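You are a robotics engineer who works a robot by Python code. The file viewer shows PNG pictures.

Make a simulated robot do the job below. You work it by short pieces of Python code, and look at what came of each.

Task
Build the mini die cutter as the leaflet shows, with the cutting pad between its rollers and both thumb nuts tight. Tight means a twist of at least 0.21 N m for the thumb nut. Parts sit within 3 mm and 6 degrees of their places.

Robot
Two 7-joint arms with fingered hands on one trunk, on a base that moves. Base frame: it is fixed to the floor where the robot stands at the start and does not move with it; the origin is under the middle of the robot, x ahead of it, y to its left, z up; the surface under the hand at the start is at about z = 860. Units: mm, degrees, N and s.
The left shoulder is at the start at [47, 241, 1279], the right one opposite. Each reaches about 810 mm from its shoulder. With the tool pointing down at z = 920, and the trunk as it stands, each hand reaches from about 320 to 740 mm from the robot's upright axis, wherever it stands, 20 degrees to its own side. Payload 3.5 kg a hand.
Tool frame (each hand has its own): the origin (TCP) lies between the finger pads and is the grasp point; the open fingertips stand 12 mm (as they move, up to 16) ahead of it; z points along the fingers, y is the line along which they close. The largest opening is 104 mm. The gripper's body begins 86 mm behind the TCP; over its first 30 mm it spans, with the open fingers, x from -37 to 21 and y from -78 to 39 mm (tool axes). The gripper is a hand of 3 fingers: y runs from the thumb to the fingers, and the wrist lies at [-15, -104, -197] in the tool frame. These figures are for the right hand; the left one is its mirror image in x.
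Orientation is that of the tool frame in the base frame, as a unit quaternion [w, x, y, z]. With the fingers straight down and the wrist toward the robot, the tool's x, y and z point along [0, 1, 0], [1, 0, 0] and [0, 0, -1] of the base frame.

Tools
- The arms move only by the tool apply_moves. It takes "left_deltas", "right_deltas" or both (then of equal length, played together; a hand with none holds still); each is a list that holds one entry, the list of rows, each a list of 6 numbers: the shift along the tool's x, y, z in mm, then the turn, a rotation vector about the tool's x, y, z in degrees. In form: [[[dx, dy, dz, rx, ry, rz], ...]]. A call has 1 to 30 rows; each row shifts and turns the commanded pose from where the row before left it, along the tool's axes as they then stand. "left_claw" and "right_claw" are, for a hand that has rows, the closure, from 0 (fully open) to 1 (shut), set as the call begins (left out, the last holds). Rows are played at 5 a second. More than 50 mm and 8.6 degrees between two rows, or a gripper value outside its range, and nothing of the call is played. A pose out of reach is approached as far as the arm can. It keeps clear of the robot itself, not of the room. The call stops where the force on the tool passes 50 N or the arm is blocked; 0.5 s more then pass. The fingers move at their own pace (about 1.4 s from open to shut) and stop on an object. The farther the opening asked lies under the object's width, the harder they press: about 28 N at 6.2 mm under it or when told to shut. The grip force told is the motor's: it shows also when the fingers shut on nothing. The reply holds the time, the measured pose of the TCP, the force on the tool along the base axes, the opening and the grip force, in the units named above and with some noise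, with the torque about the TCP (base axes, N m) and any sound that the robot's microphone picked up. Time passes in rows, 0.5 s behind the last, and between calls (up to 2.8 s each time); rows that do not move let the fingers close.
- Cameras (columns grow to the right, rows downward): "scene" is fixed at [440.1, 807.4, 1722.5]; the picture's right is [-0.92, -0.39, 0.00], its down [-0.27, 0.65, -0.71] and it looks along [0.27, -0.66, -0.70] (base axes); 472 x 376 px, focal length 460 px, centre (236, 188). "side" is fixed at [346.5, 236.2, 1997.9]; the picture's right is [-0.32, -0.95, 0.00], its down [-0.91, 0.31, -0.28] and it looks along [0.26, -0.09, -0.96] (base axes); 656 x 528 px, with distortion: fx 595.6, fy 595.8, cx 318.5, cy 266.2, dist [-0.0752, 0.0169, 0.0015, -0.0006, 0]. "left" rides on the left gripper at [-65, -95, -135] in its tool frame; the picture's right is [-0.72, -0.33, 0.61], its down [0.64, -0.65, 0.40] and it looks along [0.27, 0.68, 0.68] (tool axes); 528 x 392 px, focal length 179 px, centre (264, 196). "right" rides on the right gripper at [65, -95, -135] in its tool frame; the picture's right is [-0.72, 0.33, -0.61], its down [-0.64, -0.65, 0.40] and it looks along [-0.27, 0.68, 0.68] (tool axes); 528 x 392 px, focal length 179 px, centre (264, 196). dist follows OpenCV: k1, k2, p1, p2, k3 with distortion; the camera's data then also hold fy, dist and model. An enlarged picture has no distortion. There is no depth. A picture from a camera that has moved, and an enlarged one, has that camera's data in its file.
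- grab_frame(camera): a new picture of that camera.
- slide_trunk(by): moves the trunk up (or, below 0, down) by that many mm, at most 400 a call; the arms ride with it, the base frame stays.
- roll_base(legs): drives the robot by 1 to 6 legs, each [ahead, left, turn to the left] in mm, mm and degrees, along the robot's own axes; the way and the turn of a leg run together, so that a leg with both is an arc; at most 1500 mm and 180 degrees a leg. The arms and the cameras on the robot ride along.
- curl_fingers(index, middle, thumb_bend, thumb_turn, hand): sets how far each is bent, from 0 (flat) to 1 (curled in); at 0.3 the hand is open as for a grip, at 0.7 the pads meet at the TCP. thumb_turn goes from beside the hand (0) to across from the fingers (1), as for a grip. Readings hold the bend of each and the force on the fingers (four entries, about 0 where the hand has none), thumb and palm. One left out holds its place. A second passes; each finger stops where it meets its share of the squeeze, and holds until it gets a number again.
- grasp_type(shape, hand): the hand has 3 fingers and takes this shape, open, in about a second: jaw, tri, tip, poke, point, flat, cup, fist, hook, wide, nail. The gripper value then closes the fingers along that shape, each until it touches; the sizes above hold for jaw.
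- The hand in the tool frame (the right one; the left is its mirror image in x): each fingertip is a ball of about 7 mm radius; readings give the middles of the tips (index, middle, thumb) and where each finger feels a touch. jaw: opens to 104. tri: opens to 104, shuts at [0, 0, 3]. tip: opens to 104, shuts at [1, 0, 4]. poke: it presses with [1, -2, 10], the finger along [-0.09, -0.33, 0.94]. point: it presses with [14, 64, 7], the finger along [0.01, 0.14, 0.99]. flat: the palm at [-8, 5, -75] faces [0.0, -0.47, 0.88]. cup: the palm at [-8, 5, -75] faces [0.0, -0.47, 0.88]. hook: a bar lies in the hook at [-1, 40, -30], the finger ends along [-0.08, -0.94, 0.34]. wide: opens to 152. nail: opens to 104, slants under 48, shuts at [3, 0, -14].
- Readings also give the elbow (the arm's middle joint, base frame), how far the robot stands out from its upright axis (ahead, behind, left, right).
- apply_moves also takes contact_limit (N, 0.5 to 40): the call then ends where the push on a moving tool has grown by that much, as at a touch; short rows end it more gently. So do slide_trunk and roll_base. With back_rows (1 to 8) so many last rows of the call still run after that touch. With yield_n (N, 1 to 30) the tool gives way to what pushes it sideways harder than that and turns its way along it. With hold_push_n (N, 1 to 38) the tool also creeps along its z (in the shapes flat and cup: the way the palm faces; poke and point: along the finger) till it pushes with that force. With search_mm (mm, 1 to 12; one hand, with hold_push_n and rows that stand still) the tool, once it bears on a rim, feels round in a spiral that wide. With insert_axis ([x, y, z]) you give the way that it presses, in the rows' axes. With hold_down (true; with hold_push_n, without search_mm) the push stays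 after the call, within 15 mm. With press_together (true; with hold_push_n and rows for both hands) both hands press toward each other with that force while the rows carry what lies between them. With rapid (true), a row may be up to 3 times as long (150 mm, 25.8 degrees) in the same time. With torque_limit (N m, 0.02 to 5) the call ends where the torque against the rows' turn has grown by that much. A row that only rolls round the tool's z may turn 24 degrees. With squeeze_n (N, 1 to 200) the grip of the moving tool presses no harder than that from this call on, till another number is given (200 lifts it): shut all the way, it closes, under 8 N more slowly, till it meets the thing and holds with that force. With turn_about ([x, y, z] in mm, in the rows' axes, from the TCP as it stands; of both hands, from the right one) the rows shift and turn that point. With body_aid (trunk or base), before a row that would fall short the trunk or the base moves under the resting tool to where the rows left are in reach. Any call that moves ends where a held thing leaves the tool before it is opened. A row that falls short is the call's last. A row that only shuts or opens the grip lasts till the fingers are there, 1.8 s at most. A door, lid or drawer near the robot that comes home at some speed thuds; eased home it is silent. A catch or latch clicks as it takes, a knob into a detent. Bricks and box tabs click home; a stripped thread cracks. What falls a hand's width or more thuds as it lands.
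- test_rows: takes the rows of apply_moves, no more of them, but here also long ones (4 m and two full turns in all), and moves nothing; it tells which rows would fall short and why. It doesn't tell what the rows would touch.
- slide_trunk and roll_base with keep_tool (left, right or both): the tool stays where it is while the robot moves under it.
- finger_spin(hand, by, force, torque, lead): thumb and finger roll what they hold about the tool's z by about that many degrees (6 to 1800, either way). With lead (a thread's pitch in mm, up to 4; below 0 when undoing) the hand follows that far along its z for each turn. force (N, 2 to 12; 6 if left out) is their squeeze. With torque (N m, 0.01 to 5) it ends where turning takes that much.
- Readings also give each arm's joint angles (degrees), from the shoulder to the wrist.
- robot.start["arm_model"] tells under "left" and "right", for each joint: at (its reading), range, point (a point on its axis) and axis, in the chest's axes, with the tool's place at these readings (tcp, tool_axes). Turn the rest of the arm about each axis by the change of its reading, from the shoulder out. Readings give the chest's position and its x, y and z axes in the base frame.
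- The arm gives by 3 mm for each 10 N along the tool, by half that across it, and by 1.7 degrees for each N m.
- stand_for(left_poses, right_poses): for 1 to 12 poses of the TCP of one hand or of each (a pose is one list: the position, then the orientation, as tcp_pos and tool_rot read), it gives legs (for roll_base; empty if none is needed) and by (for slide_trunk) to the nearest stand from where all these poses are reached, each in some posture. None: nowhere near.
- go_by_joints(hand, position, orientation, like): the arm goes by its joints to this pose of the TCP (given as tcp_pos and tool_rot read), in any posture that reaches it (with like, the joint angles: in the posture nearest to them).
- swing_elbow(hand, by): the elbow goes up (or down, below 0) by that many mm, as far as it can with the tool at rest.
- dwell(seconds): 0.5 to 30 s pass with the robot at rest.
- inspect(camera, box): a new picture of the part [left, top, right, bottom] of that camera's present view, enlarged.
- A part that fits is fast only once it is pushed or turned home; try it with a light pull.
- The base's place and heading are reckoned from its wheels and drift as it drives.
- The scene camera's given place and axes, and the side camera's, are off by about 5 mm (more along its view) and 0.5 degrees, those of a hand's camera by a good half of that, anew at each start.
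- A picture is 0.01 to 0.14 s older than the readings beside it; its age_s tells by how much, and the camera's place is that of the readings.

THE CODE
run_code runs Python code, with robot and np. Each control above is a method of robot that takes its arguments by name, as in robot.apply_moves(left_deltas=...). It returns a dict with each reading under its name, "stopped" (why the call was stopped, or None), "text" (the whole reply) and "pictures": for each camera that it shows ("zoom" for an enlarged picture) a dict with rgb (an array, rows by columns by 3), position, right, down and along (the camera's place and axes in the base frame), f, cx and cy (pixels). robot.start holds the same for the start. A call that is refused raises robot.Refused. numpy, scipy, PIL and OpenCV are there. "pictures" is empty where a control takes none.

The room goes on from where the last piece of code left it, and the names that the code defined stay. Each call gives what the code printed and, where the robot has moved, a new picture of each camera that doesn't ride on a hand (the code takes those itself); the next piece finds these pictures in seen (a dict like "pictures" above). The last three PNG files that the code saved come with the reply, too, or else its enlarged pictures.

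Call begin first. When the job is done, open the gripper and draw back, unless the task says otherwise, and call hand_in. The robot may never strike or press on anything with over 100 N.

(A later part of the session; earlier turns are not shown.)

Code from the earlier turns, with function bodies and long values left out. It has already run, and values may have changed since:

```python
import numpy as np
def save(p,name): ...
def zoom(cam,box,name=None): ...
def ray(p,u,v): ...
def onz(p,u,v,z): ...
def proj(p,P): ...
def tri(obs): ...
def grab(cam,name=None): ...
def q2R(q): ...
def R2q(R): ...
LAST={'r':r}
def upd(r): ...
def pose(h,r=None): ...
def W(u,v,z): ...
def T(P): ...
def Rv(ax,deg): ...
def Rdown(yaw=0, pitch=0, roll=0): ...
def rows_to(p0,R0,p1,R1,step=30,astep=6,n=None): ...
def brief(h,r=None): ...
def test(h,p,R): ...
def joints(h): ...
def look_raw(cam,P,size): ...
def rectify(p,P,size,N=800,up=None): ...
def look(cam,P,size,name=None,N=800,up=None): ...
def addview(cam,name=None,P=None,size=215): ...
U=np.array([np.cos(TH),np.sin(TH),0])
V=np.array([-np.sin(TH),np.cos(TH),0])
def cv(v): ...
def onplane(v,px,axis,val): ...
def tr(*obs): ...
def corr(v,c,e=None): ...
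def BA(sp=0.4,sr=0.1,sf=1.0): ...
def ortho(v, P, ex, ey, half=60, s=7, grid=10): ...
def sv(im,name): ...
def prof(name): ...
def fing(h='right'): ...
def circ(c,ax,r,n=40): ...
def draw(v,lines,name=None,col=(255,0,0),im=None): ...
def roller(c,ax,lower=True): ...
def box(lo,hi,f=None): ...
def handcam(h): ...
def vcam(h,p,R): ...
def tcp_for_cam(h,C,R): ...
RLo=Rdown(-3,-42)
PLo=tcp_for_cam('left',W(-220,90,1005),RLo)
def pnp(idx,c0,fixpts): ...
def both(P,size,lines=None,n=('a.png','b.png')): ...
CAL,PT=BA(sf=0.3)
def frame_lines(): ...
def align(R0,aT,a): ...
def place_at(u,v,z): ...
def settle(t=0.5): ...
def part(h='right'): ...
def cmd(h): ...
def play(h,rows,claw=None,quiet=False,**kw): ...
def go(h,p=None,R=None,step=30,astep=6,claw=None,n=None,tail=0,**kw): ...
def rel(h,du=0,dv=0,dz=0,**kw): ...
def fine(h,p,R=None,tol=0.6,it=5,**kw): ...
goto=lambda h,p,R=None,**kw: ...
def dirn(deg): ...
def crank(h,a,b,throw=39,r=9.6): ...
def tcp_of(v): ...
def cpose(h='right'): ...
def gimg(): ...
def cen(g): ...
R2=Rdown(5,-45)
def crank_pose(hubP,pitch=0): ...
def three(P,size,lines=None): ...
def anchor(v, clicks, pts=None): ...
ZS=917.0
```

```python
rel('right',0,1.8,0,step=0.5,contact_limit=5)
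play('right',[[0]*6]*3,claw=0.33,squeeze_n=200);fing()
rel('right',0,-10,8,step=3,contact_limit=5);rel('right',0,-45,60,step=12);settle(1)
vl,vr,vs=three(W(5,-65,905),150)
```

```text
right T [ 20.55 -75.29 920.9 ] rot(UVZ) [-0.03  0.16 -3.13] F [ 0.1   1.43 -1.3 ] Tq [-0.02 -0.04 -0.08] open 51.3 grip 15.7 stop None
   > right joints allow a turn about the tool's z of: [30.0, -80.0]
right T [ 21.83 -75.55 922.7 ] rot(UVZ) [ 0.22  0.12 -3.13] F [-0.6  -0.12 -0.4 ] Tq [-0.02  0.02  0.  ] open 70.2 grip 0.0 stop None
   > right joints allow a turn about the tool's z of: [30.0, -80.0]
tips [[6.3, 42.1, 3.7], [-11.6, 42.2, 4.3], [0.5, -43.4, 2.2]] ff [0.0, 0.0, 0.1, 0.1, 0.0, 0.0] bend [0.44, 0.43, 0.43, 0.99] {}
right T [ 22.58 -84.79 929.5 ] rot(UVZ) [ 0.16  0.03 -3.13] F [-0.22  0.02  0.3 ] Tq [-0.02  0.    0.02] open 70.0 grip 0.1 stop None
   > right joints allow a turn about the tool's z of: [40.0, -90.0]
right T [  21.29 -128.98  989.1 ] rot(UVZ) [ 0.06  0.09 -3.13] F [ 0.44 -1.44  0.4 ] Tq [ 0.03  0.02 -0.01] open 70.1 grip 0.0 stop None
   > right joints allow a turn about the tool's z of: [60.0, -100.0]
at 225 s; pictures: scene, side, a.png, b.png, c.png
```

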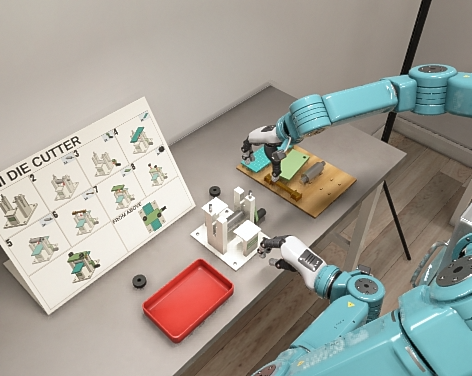

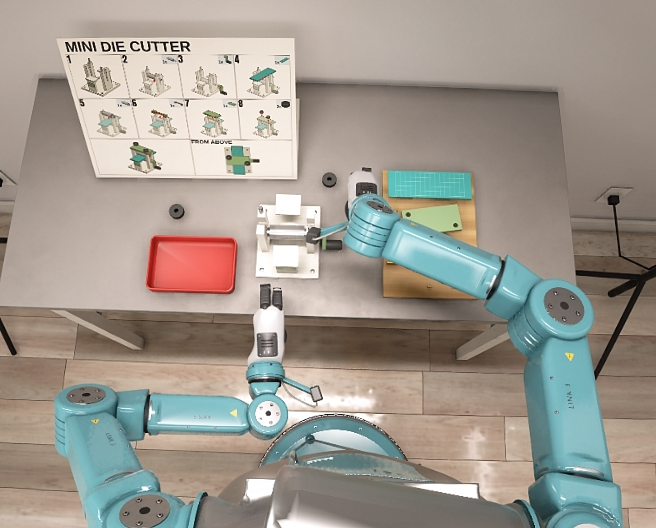

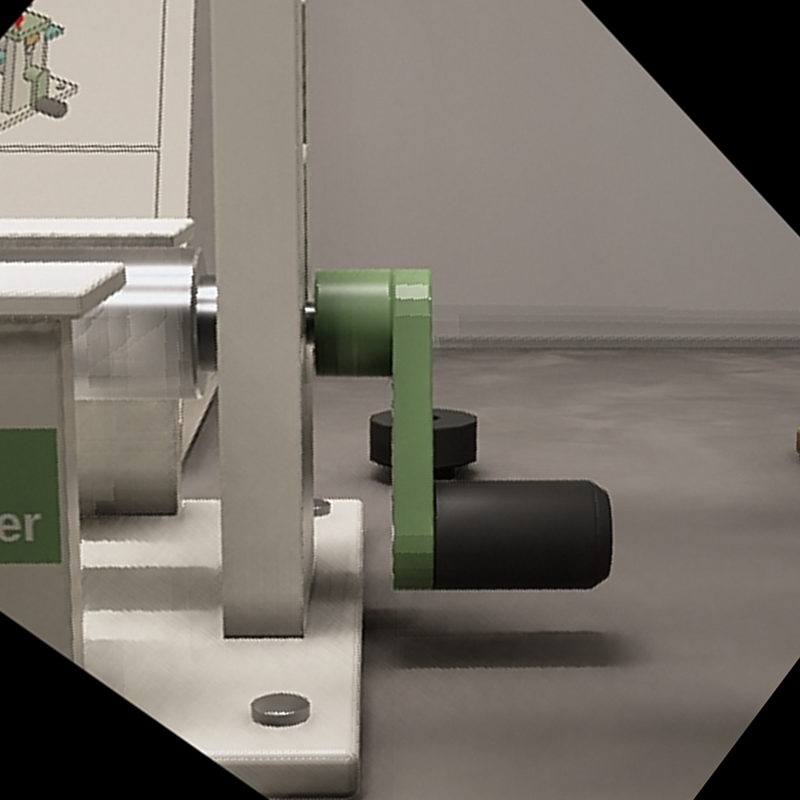

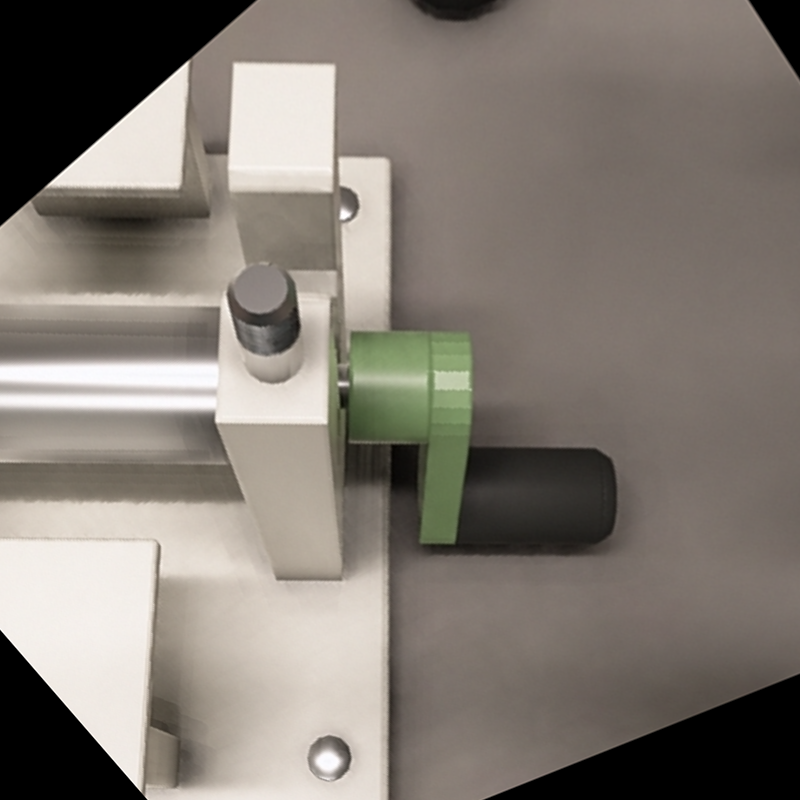

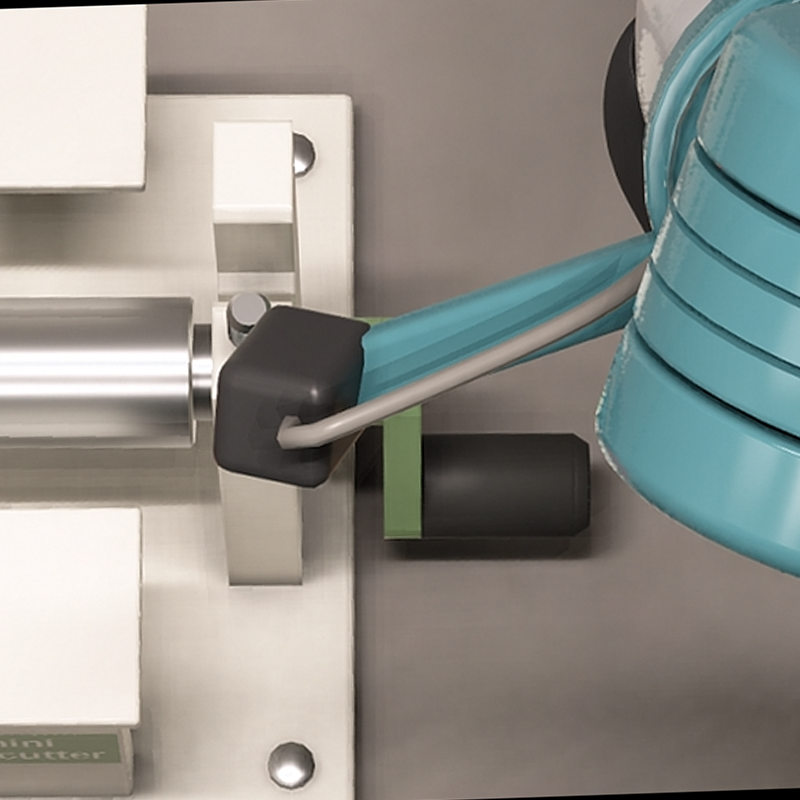

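```python
def crank_angle(obs):
    for v,hp,hh in obs:
        o,d=ray(cv(v),*hp);o2,d2=ray(cv(v),*hh)
        o=T(o);d=np.array([d@U,d@V,d[2]]);d2=np.array([d2@U,d2@V,d2[2]])
        hubp=o+d2*(ZS-o[2])/d2[2]
        # handle centre lies 39 mm from the hub in the u-z plane
        best=min(np.arange(-40,40,0.1),key=lambda a:abs(np.cross(np.array([hubp[0]+39*np.sin(np.radians(a))-o[0],0,ZS-39*np.cos(np.radians(a))-o[2]]),[d[0],0,d[2]])[1]))
        print(v['cam'],'hub',hubp,'angle',round(best,1))
crank_angle([(vr,(540,496),(390,386))])
print(tr((vl,(608,535)),(vr,(612,496)),(vs,(588,485))))
```

```text
right hub [  0.44 -61.54 917.  ] angle -16.2
(array([ -10.27, -107.09,  879.14]), [0.26, 1.24, 1.12])
at 225 s; pictures: none, as the robot has not moved
```

```python
go('right',W(0,-97,960),Rdown(),claw=0.52,step=15)
go('right',W(0,-97,883),Rdown(),step=8,contact_limit=4);fing()
ty=LAST['r']['right_fingertips'][2][1];print(ty)
go('right',W(0.3-16.6-ty-1,-97,882),Rdown(),step=1.5,contact_limit=4);settle();fing()
rel('right',-6,0,0,step=3,quiet=True);rel('right',0,-8,30,step=8,quiet=True);go('right',W(21,-130,990),Rdown(-3),step=15);settle()
vl,vr,vs=three(W(5,-65,905),150)
```

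```text
right T [  0.43 -95.74 959.4 ] rot(UVZ) [0.   0.   0.17] F [ 0.65 -0.29  0.  ] Tq [-0.01  0.01 -0.01] open 44.7 grip 0.0 stop None
   > right joints allow a turn about the tool's z of: [60.0, -100.0]
right T [  0.19 -95.94 884.8 ] rot(UVZ) [0.   0.   0.17] F [ 0.01  0.54 -0.3 ] Tq [-0.01  0.02  0.02] open 49.0 grip 0.1 stop None
   > right joints allow a turn about the tool's z of: [50.0, -50.0]
tips [[5.4, 32.4, 3.9], [-12.0, 31.8, 3.9], [-0.4, -33.7, 2.7]] ff [0.0, 0.1, 0.0, 0.1, 0.0, 0.0] bend [0.5, 0.5, 0.51, 1.0] {}
-33.7
right T [ 16.92 -95.74 882.8 ] rot(UVZ) [0.   0.   0.17] F [-0.64 -0.57 -0.6 ] Tq [-0.01  0.04  0.  ] open 49.0 grip 0.1 stop None
   > right joints allow a turn about the tool's z of: [40.0, -50.0]
tips [[5.4, 32.4, 3.9], [-12.0, 31.8, 3.9], [-0.4, -33.7, 2.7]] ff [0.0, 0.1, 0.1, 0.0, 0.1, 0.0] bend [0.5, 0.5, 0.51, 1.0] {}
right T [  20.18 -131.11  989.9 ] rot(UVZ) [ 0.19 -0.13 -2.72] F [-0.35  0.08 -0.3 ] Tq [-0.02 -0.02 -0.03] open 49.0 grip 0.1 stop None
   > right joints allow a turn about the tool's z of: [60.0, -100.0]
at 236 s; pictures: scene, side, a.png, b.png, c.png
```

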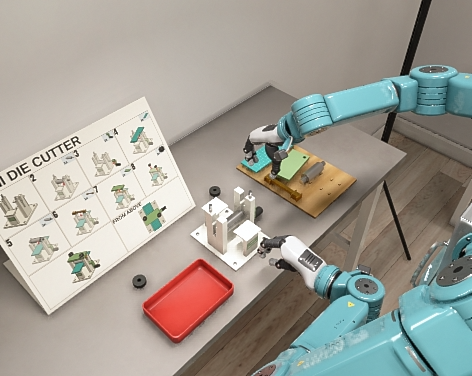

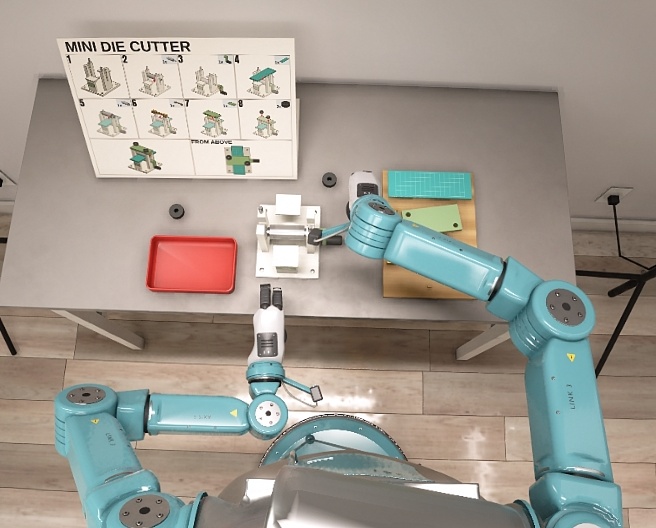

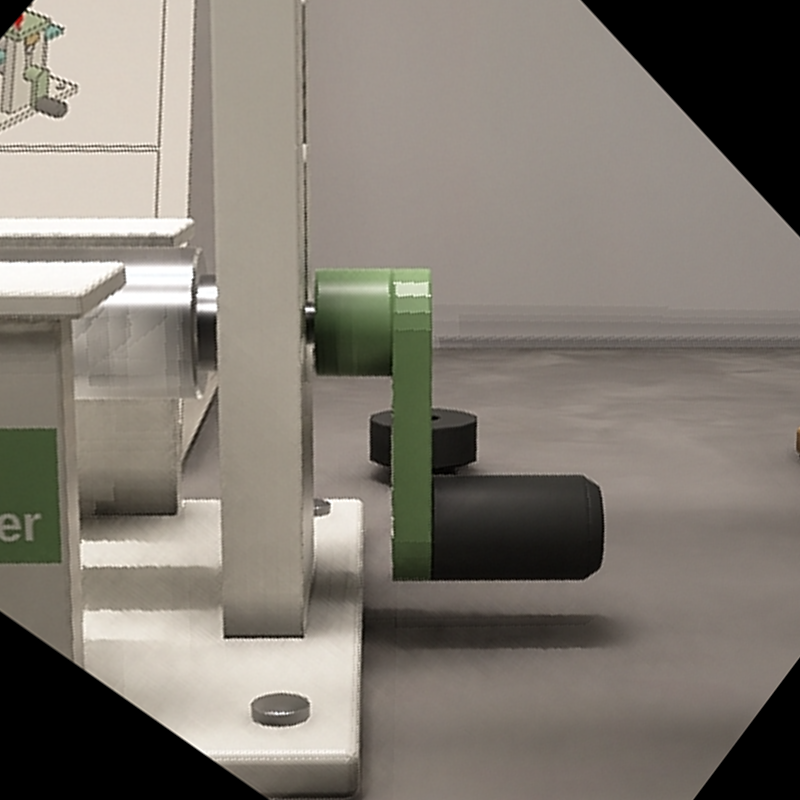

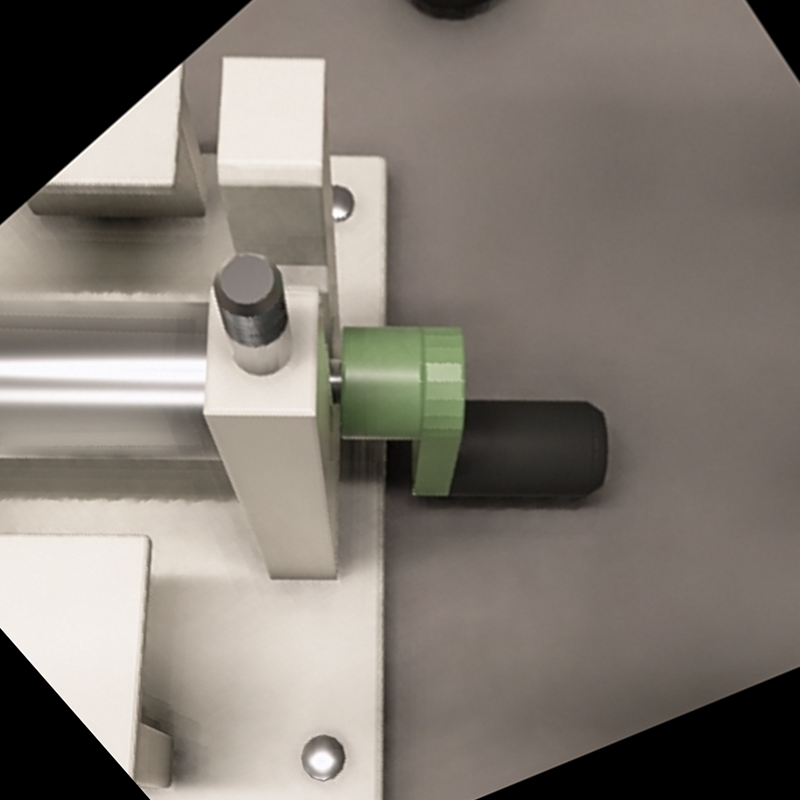

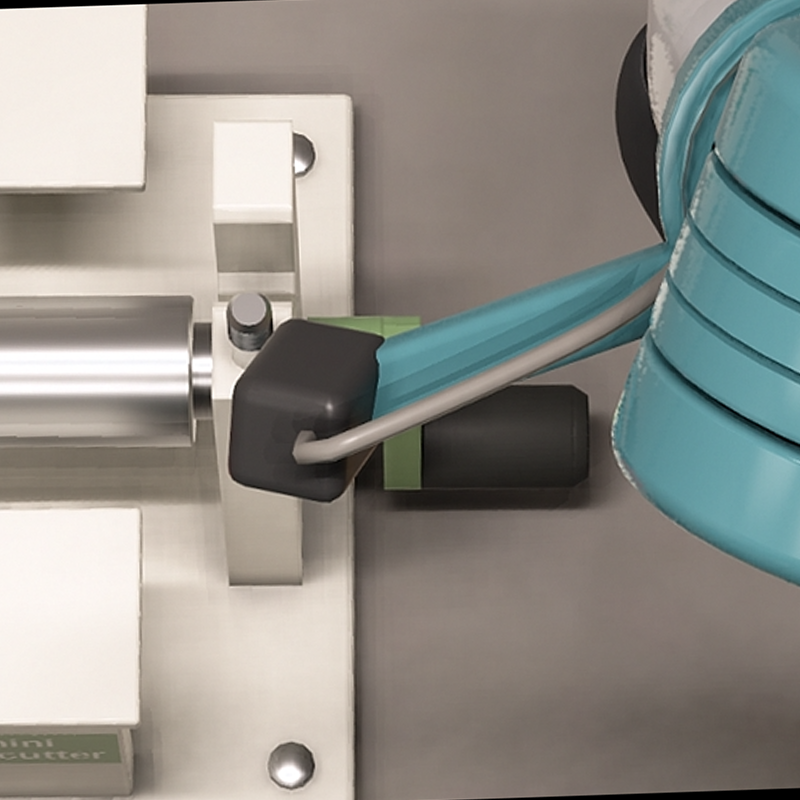

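```python
go('left',W(-140,30,985),R2,step=20);go('left',W(-130,160,990),RLo);PLo2=PLo+V*15;go('left',PLo2,RLo,step=20,contact_limit=6)
PADc=np.mean([PT[n] for n in('pad_fl','pad_fr','pad_nl','pad_nr')],0);print(T(PADc),[T(PT[n]) for n in('pad_fl','pad_fr','pad_nl','pad_nr')])
goto('right',W(80,-229,980),Rdown(),claw=0.33);joints('right')
test('right',W(123,-229,882),Rdown());
print(robot.stand_for(right_poses=[list(W(123,-229,882))+R2q(Rdown()),list(W(-52,0,938))+R2q(Rdown(90)),list(W(-52,0,1030))+R2q(Rdown(90))])['text'])
```

```text
left T [-139.63   29.57  987.  ] rot(UVZ) [  1.93 -44.74   4.52] F [ 0.65  0.25 -0.2 ] Tq [-0.01 -0.   -0.01] open 8.5 grip 0.1 stop None
   > left joints allow a turn about the tool's z of: [310.0, -90.0]
left T [-132.1   160.09  990.  ] rot(UVZ) [ -1.1  -41.94  -2.96] F [-0.47 -0.18  0.5 ] Tq [-0.   -0.02 -0.03] open 8.5 grip 0.0 stop None
   > left joints allow a turn about the tool's z of: [60.0, -120.0]
left T [-58.93 161.12 967.6 ] rot(UVZ) [ -1.16 -42.    -2.86] F [-0.37  0.4   0.  ] Tq [ 0.02 -0.02  0.01] open 8.5 grip 0.0 stop None
   > left joints allow a turn about the tool's z of: [60.0, -120.0]
[ 122.85 -281.39  881.47] [array([ 151.45, -197.28,  881.6 ]), array([ 151.22, -365.09,  882.24]), array([  93.18, -197.31,  882.14]), array([  95.57, -365.88,  879.89])]
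right T [  80.12 -228.09  980.4 ] rot(UVZ) [ 0.09 -0.06 -0.24] F [ 0.08  0.35 -0.6 ] Tq [0.02 0.02 0.  ] open 69.9 grip 0.1 stop None
   > right joints allow a turn about the tool's z of: [60.0, -70.0]
right [76.2, 20.5, -79.5, 72.7, 42.1, -66.6, 57.9] elbow [-222.49 -442.57 1190.1 ]
every row is in reach
right fingertips at the last pose, as now bent (base frame): [[791.0, -101.0, 878.0], [784.0, -117.0, 878.0], [709.0, -77.0, 879.0]]
legs: [[75.0, 0.0, 0.0]]
by: -100.0
at 244 s; pictures: scene, side
```

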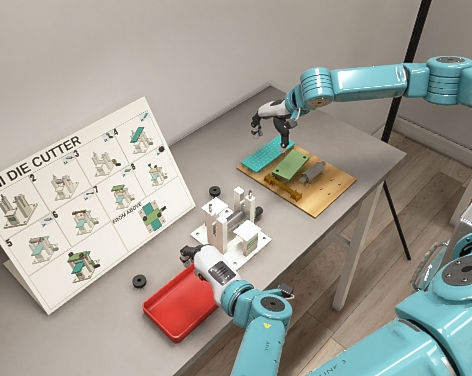

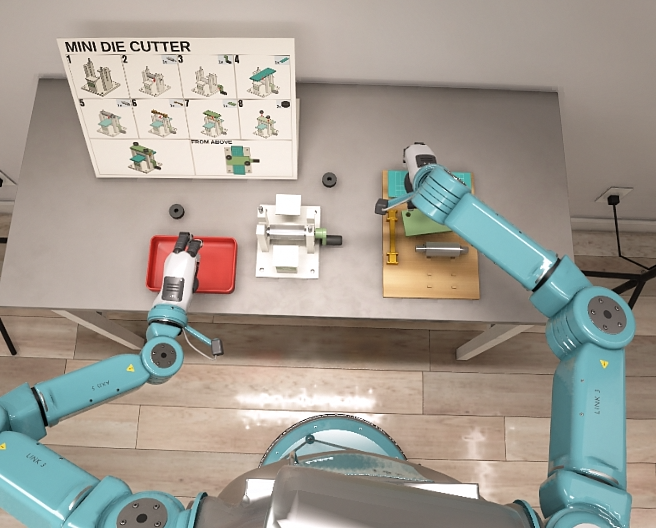

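```python
def testpath(h,wps):
    p0,R0=cmd(h);rows=[]
    for p,R in wps: rows+=rows_to(p0,R0,np.array(p,float),R,120,25);p0,R0=np.array(p,float),R
    r=robot.test_rows(**{h+'_deltas':[rows]});print(len(rows),r['text'].split('\n')[0])
testpath('right',[(W(123,-229,882),Rdown()),(W(123,-229,950),Rdown()),(W(-20,-200,1040),Rdown(45)),(W(-52,0,1040),Rdown(90)),(W(-52,0,936),Rdown(90))])
goto('right',W(123,-229,925),Rdown(),step=15);settle()
def plate_lines(c,ex,ey,hx,hy,th):
    ez=np.cross(ex,ey);return box([-hx,-hy,-th],[hx,hy,0],lambda q:c+ex*q[0]+ey*q[1]+ez*q[2])
PADc=W(123,-281.4,881.7)
v=look('right',W(123,-250,880),150,'a.png');draw(v,plate_lines(PADc,U,V,28.2,84.2,5),'b.png');PV=v
```

```text
7 every row is in reach
right T [ 120.57 -229.42  924.4 ] rot(UVZ) [ 0.    0.   -0.24] F [0.33 1.09 0.7 ] Tq [ 0.    0.   -0.02] open 69.9 grip 0.0 stop None
   > right joints allow a turn about the tool's z of: [30.0, -30.0]
at 246 s; pictures: scene, side, a.png, b.png
```

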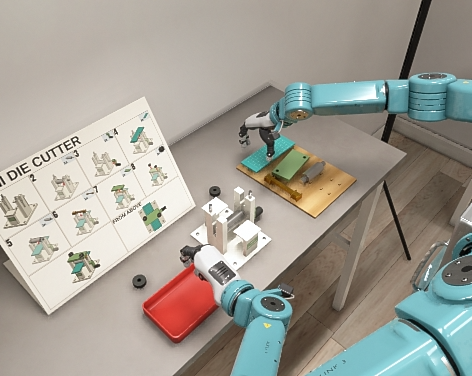

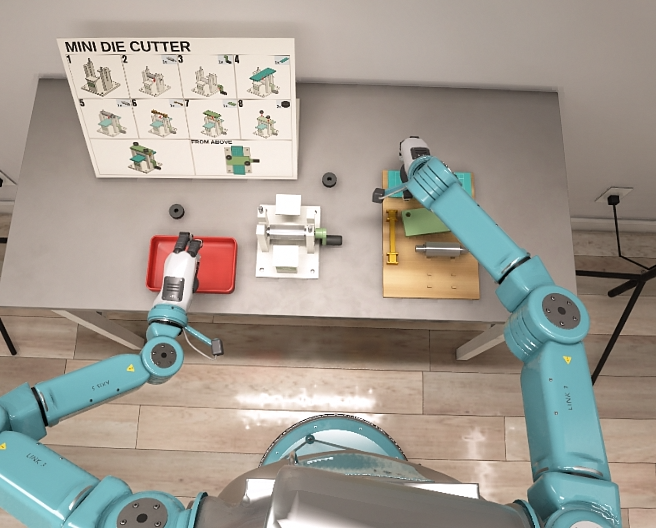

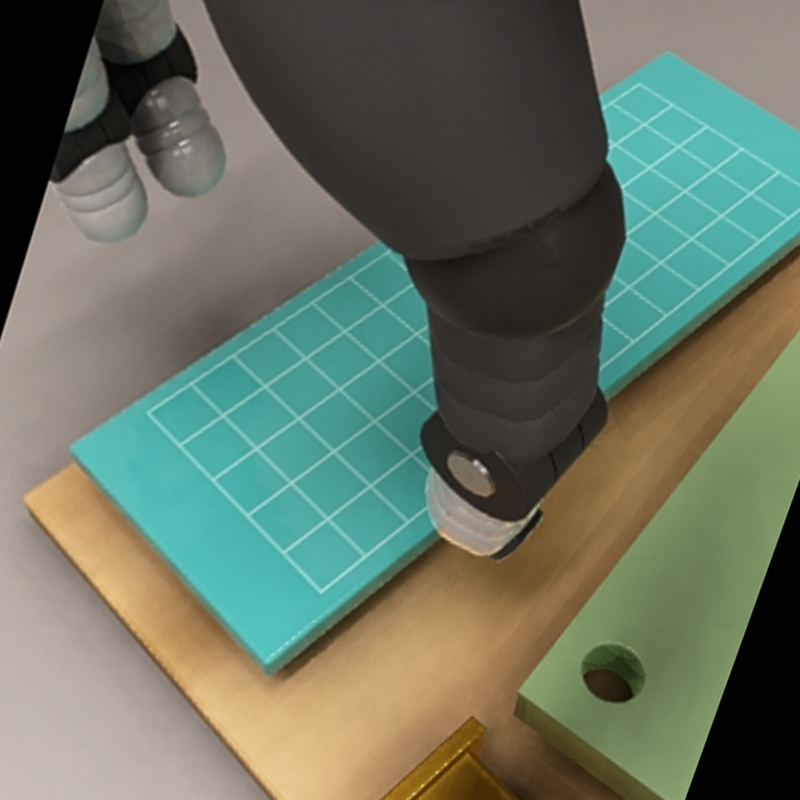

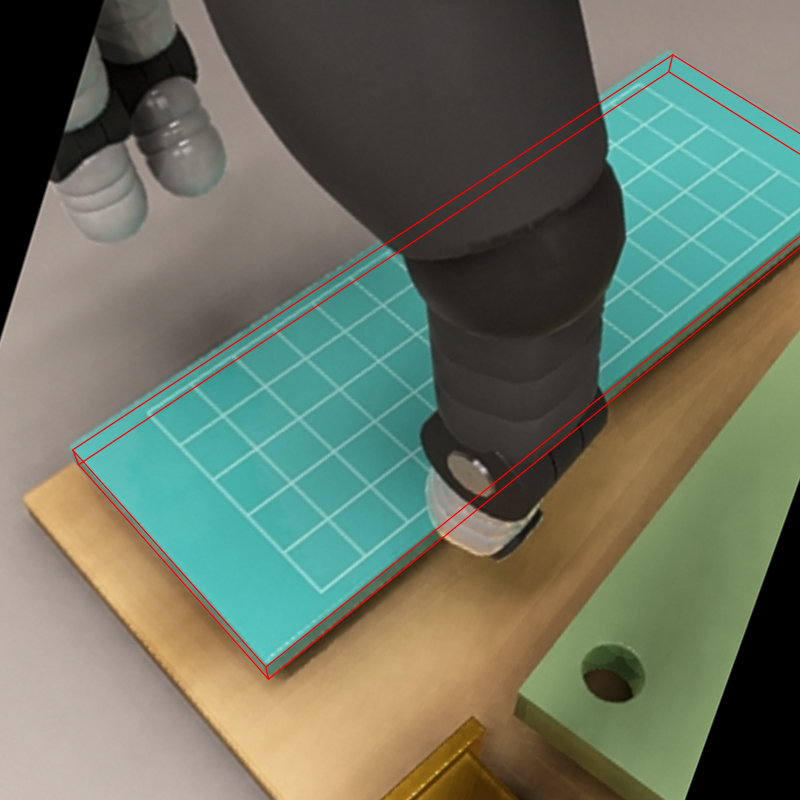

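```python
PADc=W(123.2,-281.4,881.8)
go('right',W(123.2,-229.4,895),Rdown(),step=8,contact_limit=3)
fine('right',W(123.2,-229.4,882.3),Rdown(),tol=1.0,it=2,step=3,contact_limit=3);print(T(cpose()[0]));joints('right')
play('right',[[0]*6]*6,claw=1.0,squeeze_n=4);fing()
for s in(9,18): play('right',[[0]*6]*3,claw=1.0,squeeze_n=s,quiet=True);fing()
settle();v=look('right',W(123,-250,880),150);draw(v,plate_lines(PADc,U,V,29,84.2,5),'a.png');
p,R=cmd('right');cT=R.T@(PADc-p);exT=R.T@U;eyT=R.T@V;print(cT)
rel('right',0,0,12,step=3);settle();fing()
p,R=cpose();v=look('right',W(123,-250,892),150);draw(v,plate_lines(p+R@cT,R@exT,R@eyT,29,84.2,5),'b.png');
v=look('scene',p+R@cT,220);draw(v,plate_lines(p+R@cT,R@exT,R@eyT,29,84.2,5),'c.png');
```

```text
right T [ 124.43 -229.44  894.1 ] rot(UVZ) [ 0.09 -0.06 -0.24] F [-0.46  0.36 -0.4 ] Tq [0.03 0.   0.02] open 69.9 grip 0.2 stop None
   > right joints allow a turn about the tool's z of: [20.0, -20.0]
right T [ 122.95 -228.93  881.6 ] rot(UVZ) [ 0.09 -0.06 -0.24] F [ 0.26 -0.12 -0.6 ] Tq [ 0.   -0.03  0.01] open 69.9 grip 0.1 stop None
   > right joints allow a turn about the tool's z of: [20.0, -20.0]
[ 121.6  -227.91  880.53]
right [70.0, 5.2, -78.9, 36.8, 42.2, -46.3, 45.4] elbow [-220.74 -363.52 1157.4 ]
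right T [ 123.1  -229.31  881.7 ] rot(UVZ) [ 0.    0.   -0.24] F [ 0.57 -0.1   0.  ] Tq [0.   0.02 0.  ] open 54.4 grip 4.0 stop None
   > right joints allow a turn about the tool's z of: [20.0, -20.0]
tips [[6.8, 34.4, 3.9], [-11.2, 34.8, 4.4], [0.1, -35.1, 2.7]] ff [1.9, 1.8, 0.0, 0.1, 3.8, 0.0] bend [0.49, 0.49, 0.49, 1.0] {'right_touch': [[5.9, 29.7, 3.8], [-11.1, 28.9, 4.2], [-0.4, -29.5, 2.8]]}
tips [[6.1, 33.1, 4.9], [-11.2, 34.8, 4.4], [0.1, -35.1, 2.7]] ff [4.9, 3.6, 0.0, 0.1, 8.4, 0.0] bend [0.5, 0.5, 0.5, 1.0] {'right_touch': [[5.4, 28.5, 4.8], [-10.5, 28.7, 3.8], [0.5, -29.8, 1.9]]}
tips [[6.1, 33.1, 4.9], [-10.9, 32.7, 4.0], [-0.2, -34.0, 3.0]] ff [11.8, 6.6, 0.1, 0.1, 18.6, 0.0] bend [0.5, 0.5, 0.51, 1.0] {'right_touch': [[6.0, 27.8, 4.3], [-11.5, 28.0, 4.4], [1.1, -30.8, 2.7]]}
[-52.13   0.29   0.  ]
right T [ 124.37 -228.71  893.3 ] rot(UVZ) [ 0.09 -0.06 -0.24] F [-0.42  0.27 -0.3 ] Tq [ 0.07  0.03 -0.01] open 50.5 grip 18.1 stop None
   > right joints allow a turn about the tool's z of: [20.0, -20.0]
tips [[6.1, 33.1, 4.9], [-10.9, 32.7, 4.0], [-0.2, -34.0, 3.0]] ff [10.6, 7.1, 0.1, 0.1, 18.1, 0.0] bend [0.5, 0.5, 0.53, 1.0] {'right_touch': [[5.3, 28.9, 1.6], [-11.0, 27.9, 4.1], [0.5, -29.4, 3.2]]}
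at 254 s; pictures: scene, side, a.png, b.png, c.png
```

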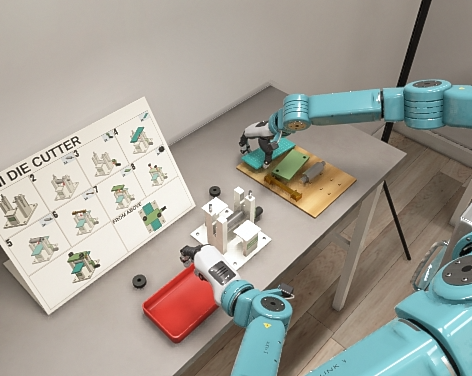

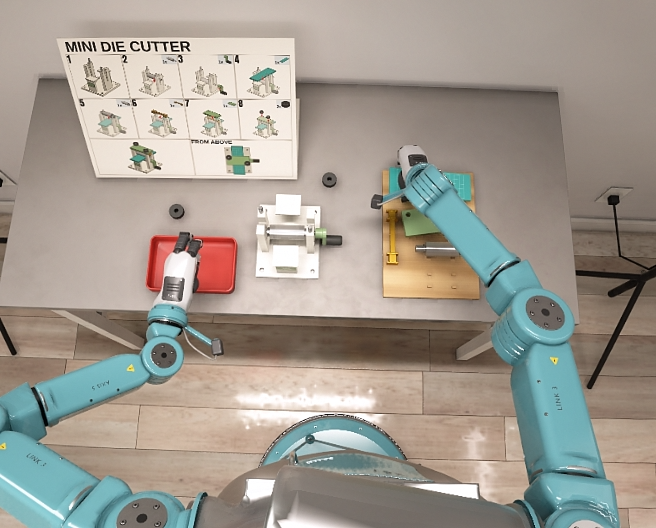

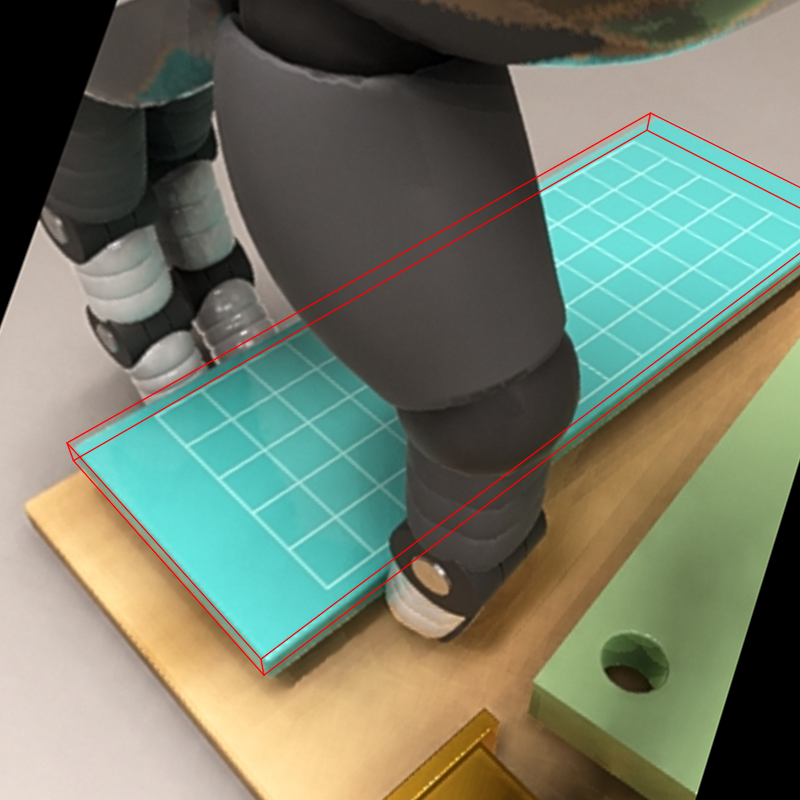

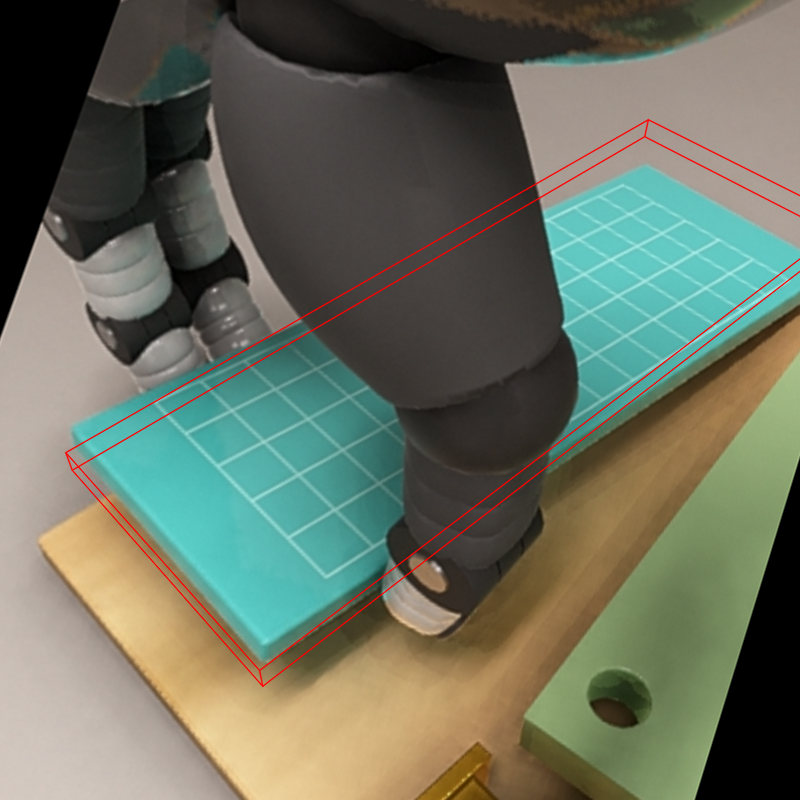

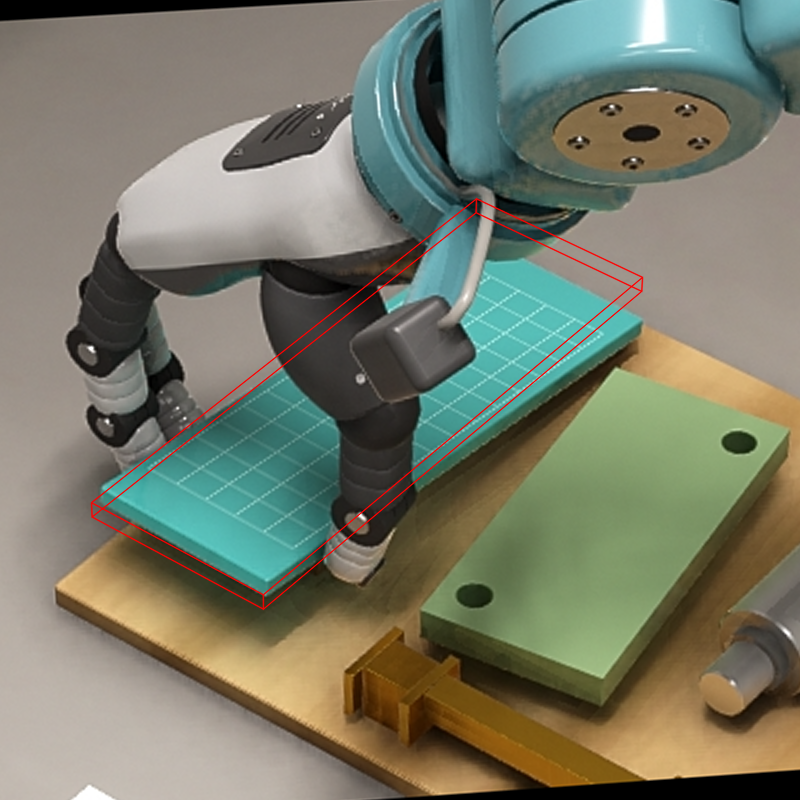

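```python
rel('right',0,0,-12,step=3);play('right',[[0]*6]*3,claw=1.0,squeeze_n=200);fing()
def padview(n=('a.png','b.png')):
    p,R=cpose();L=plate_lines(p+R@cT,R@exT,R@eyT,29,84.2,5)
    v=look('right',p+R@cT*0.4,170);draw(v,L,n[0]);w=look('scene',p+R@cT,220);draw(w,L,n[1]);return v,w
rel('right',0,0,18,step=3);settle();fing();brief('right')
v,w=padview()
```

```text
right T [ 124.3  -229.38  882.7 ] rot(UVZ) [ 0.    0.   -0.24] F [ 0.26 -0.12  0.3 ] Tq [-0.01 -0.03  0.03] open 50.3 grip 18.1 stop None
   > right joints allow a turn about the tool's z of: [20.0, -20.0]
right T [ 124.21 -229.42  882.8 ] rot(UVZ) [ 0.    0.   -0.24] F [ 0.42 -0.27  0.  ] Tq [0.01 0.03 0.01] open 47.6 grip 27.8 stop None
   > right joints allow a turn about the tool's z of: [20.0, -20.0]
tips [[6.6, 32.2, 4.4], [-10.9, 32.7, 4.0], [-0.6, -33.8, 2.2]] ff [16.3, 10.1, 0.0, 0.1, 26.4, 0.1] bend [0.51, 0.5, 0.55, 1.0] {'right_touch': [[5.9, 28.2, 3.2], [-10.5, 28.9, 3.7], [-1.0, -30.2, 3.0]]}
right T [ 123.86 -230.19  900.7 ] rot(UVZ) [ 0.    0.   -0.24] F [ 0.34  0.24 -0.7 ] Tq [ 0.01 -0.01 -0.02] open 14.2 grip 13.1 stop None
   > right joints allow a turn about the tool's z of: [30.0, -20.0]
tips [[5.3, 7.8, 3.8], [-10.7, 6.7, 1.5], [0.1, -0.4, -1.2]] ff [0.3, 0.6, 0.0, 0.0, 0.8, 0.0] bend [0.7, 0.7, 0.75, 1.0] {'right_touch': [[7.6, 11.0, -10.5], [-10.5, 5.5, -3.6], [7.3, -17.6, -61.8]]}
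right T [ 123.71 -230.36  900.3 ] rot(UVZ) [ 0.09 -0.06 -0.24] F [-0.03  0.63  0.  ] Tq [ 0.01 -0.04  0.  ] open 8.3 grip 18.1 stop None
at 258 s; pictures: scene, side, a.png, b.png
```

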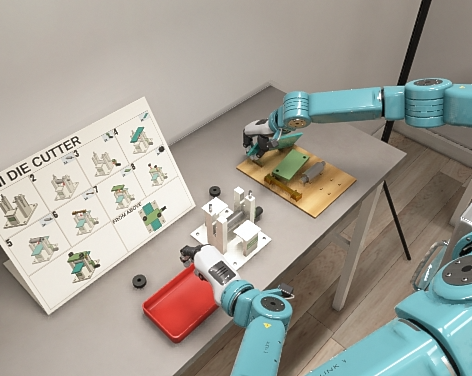

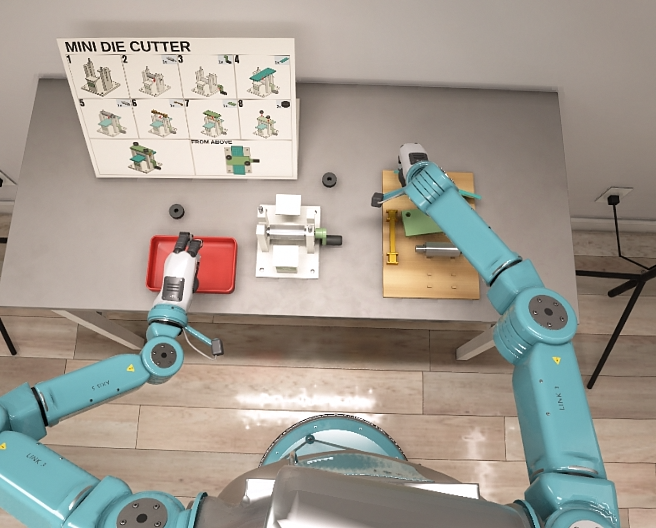

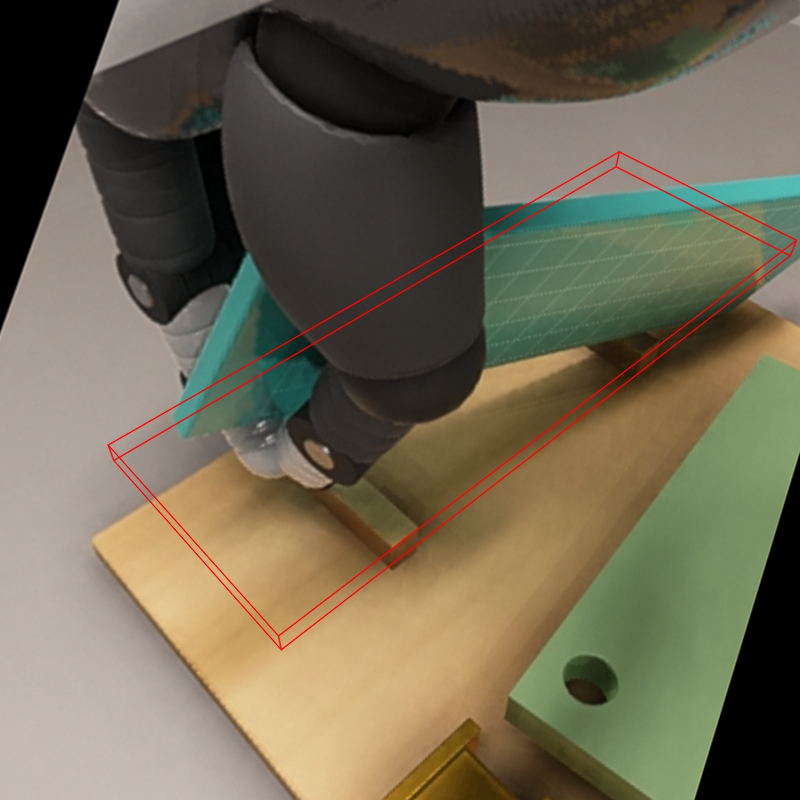

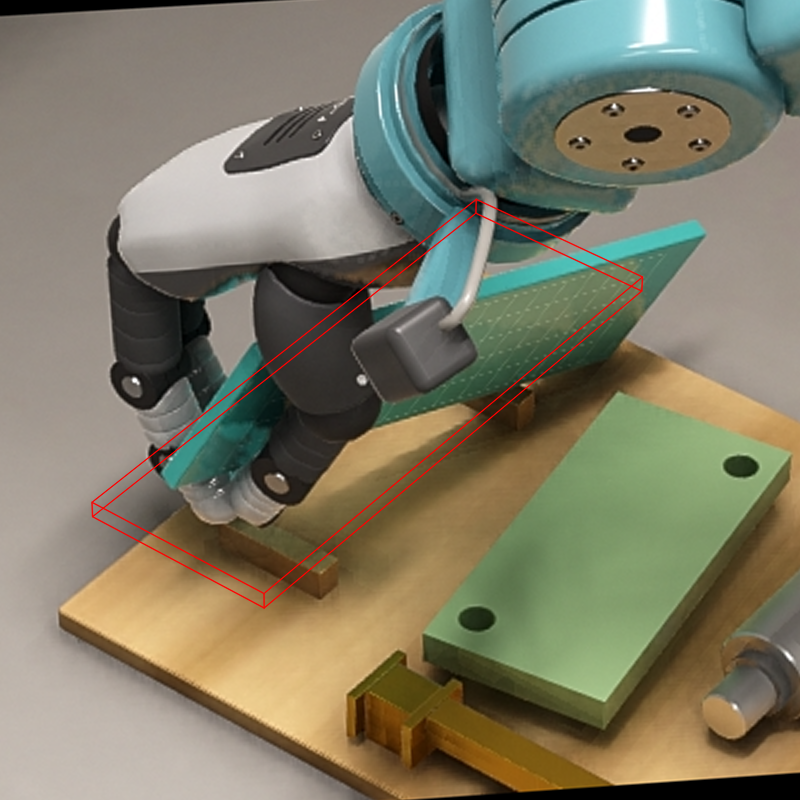

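```python
settle(1);brief('right');fing()
look('left',W(123,-260,900),200,'a.png');look('side',W(123,-280,900),220,'b.png');look('right',W(123,-260,900),200,'c.png');
```

```text
right T [ 123.74 -230.13  900.2 ] rot(UVZ) [ 0.09 -0.06 -0.24] F [-0.09  0.5  -0.9 ] Tq [ 0.01 -0.02 -0.04] open 4.7 grip 19.8 stop None
tips [[6.5, 6.7, 2.7], [-10.9, 4.9, 1.5], [1.0, 0.2, -1.1]] ff [1.8, 2.2, 0.0, 0.1, 0.8, 0.0] bend [0.71, 0.71, 0.72, 1.0] {'right_touch': [[8.6, 10.7, -12.2], [-10.7, 5.2, -3.7], [7.4, -15.5, -64.3]]}
at 259 s; pictures: scene, side, a.png, b.png, c.png
```

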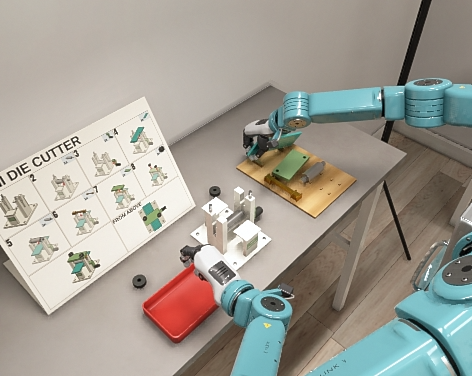

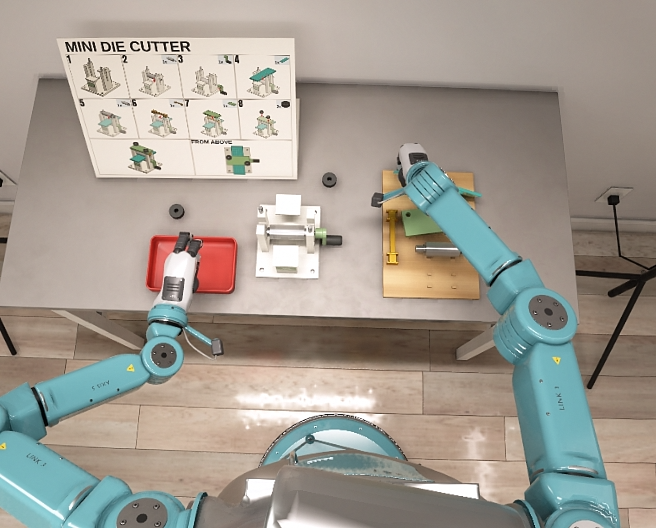

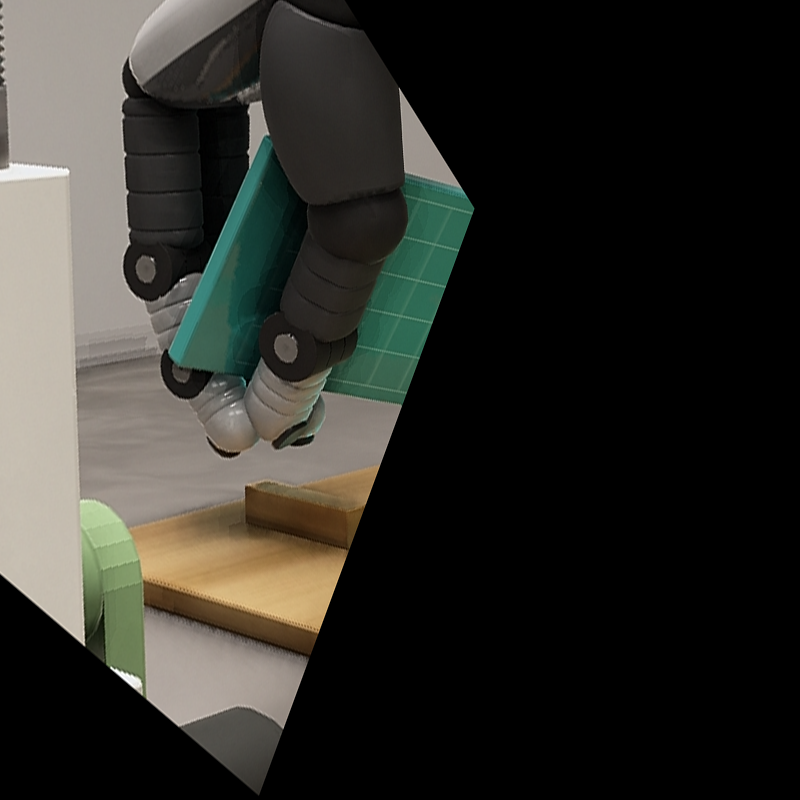

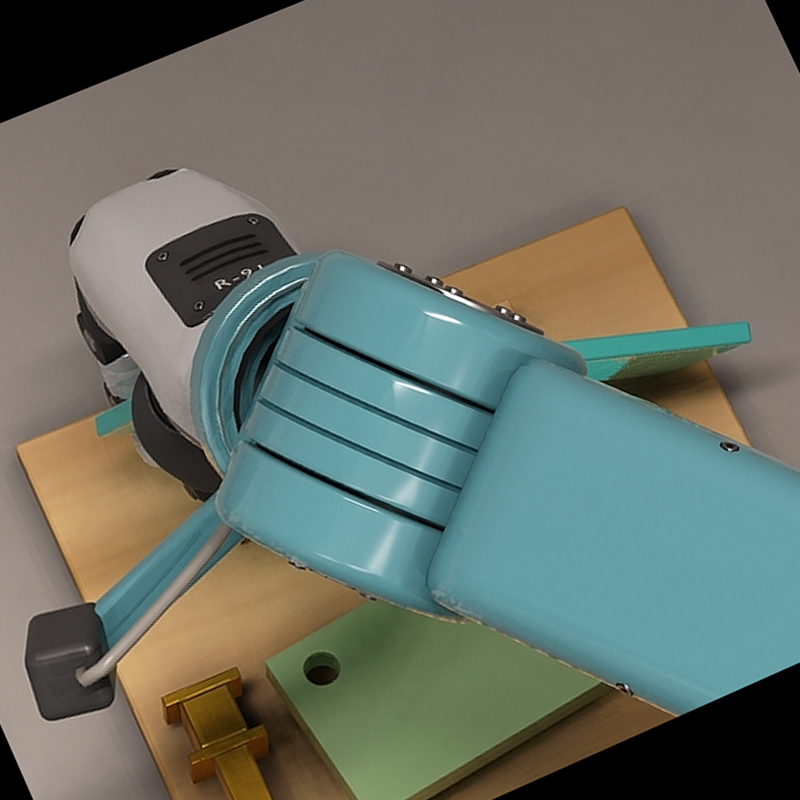

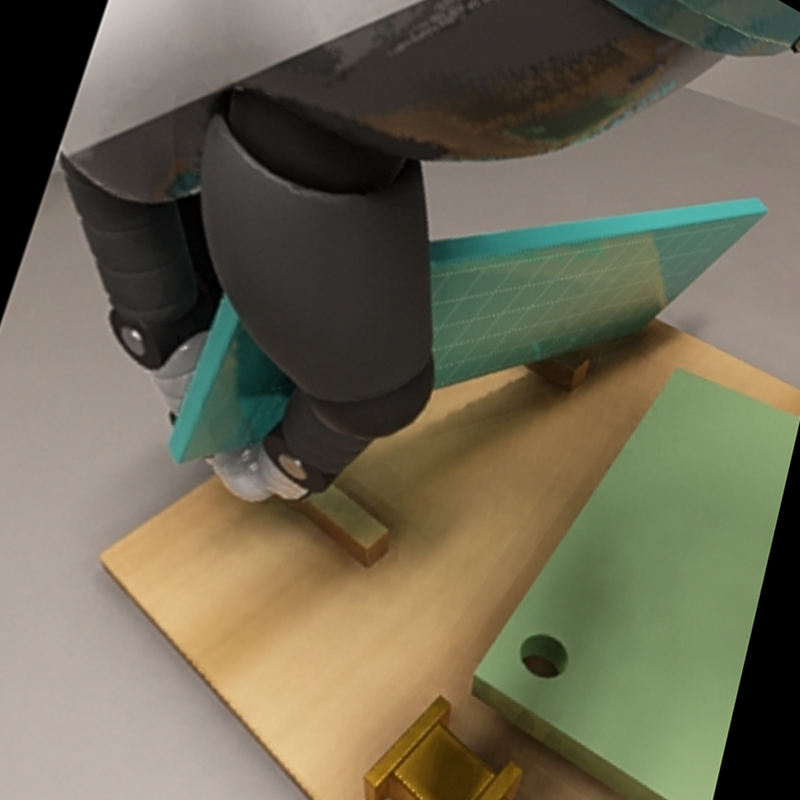

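```python
rel('right',6,0,-9,step=1.5,contact_limit=3)
for tb in (0.64,0.56,0.48):
    r=upd(robot.curl_fingers(thumb_bend=tb,hand='right'));fing()
look('left',W(123,-260,900),200,'a.png');look('scene',W(123,-280,900),220,'b.png');look('right',W(123,-260,900),200,'c.png');
```

```text
right T [ 127.97 -229.16  892.  ] rot(UVZ) [ 0.09 -0.06 -0.24] F [-0.07  0.19 -0.3 ] Tq [ 0.02 -0.02  0.01] open 0.9 grip 20.1 stop None
   > right joints allow a turn about the tool's z of: [20.0, -20.0]
tips [[4.4, -7.5, -2.0], [-9.7, -0.9, -0.1], [-2.9, -16.4, 2.2]] ff [0.1, 0.1, 0.0, 0.0, 0.1, 0.0] bend [0.75, 0.73, 0.63, 1.0] {}
tips [[4.9, -9.6, -3.3], [-9.7, -0.9, -0.1], [-4.1, -25.7, 2.9]] ff [0.2, 0.1, 0.0, 0.1, 0.3, 0.1] bend [0.76, 0.73, 0.58, 1.0] {}
tips [[4.9, -9.6, -3.3], [-9.7, -0.9, -0.1], [-5.2, -34.8, 2.5]] ff [0.1, 0.0, 0.0, 0.0, 0.0, 0.1] bend [0.76, 0.73, 0.58, 1.0] {}
at 264 s; pictures: scene, side, a.png, b.png, c.png
```

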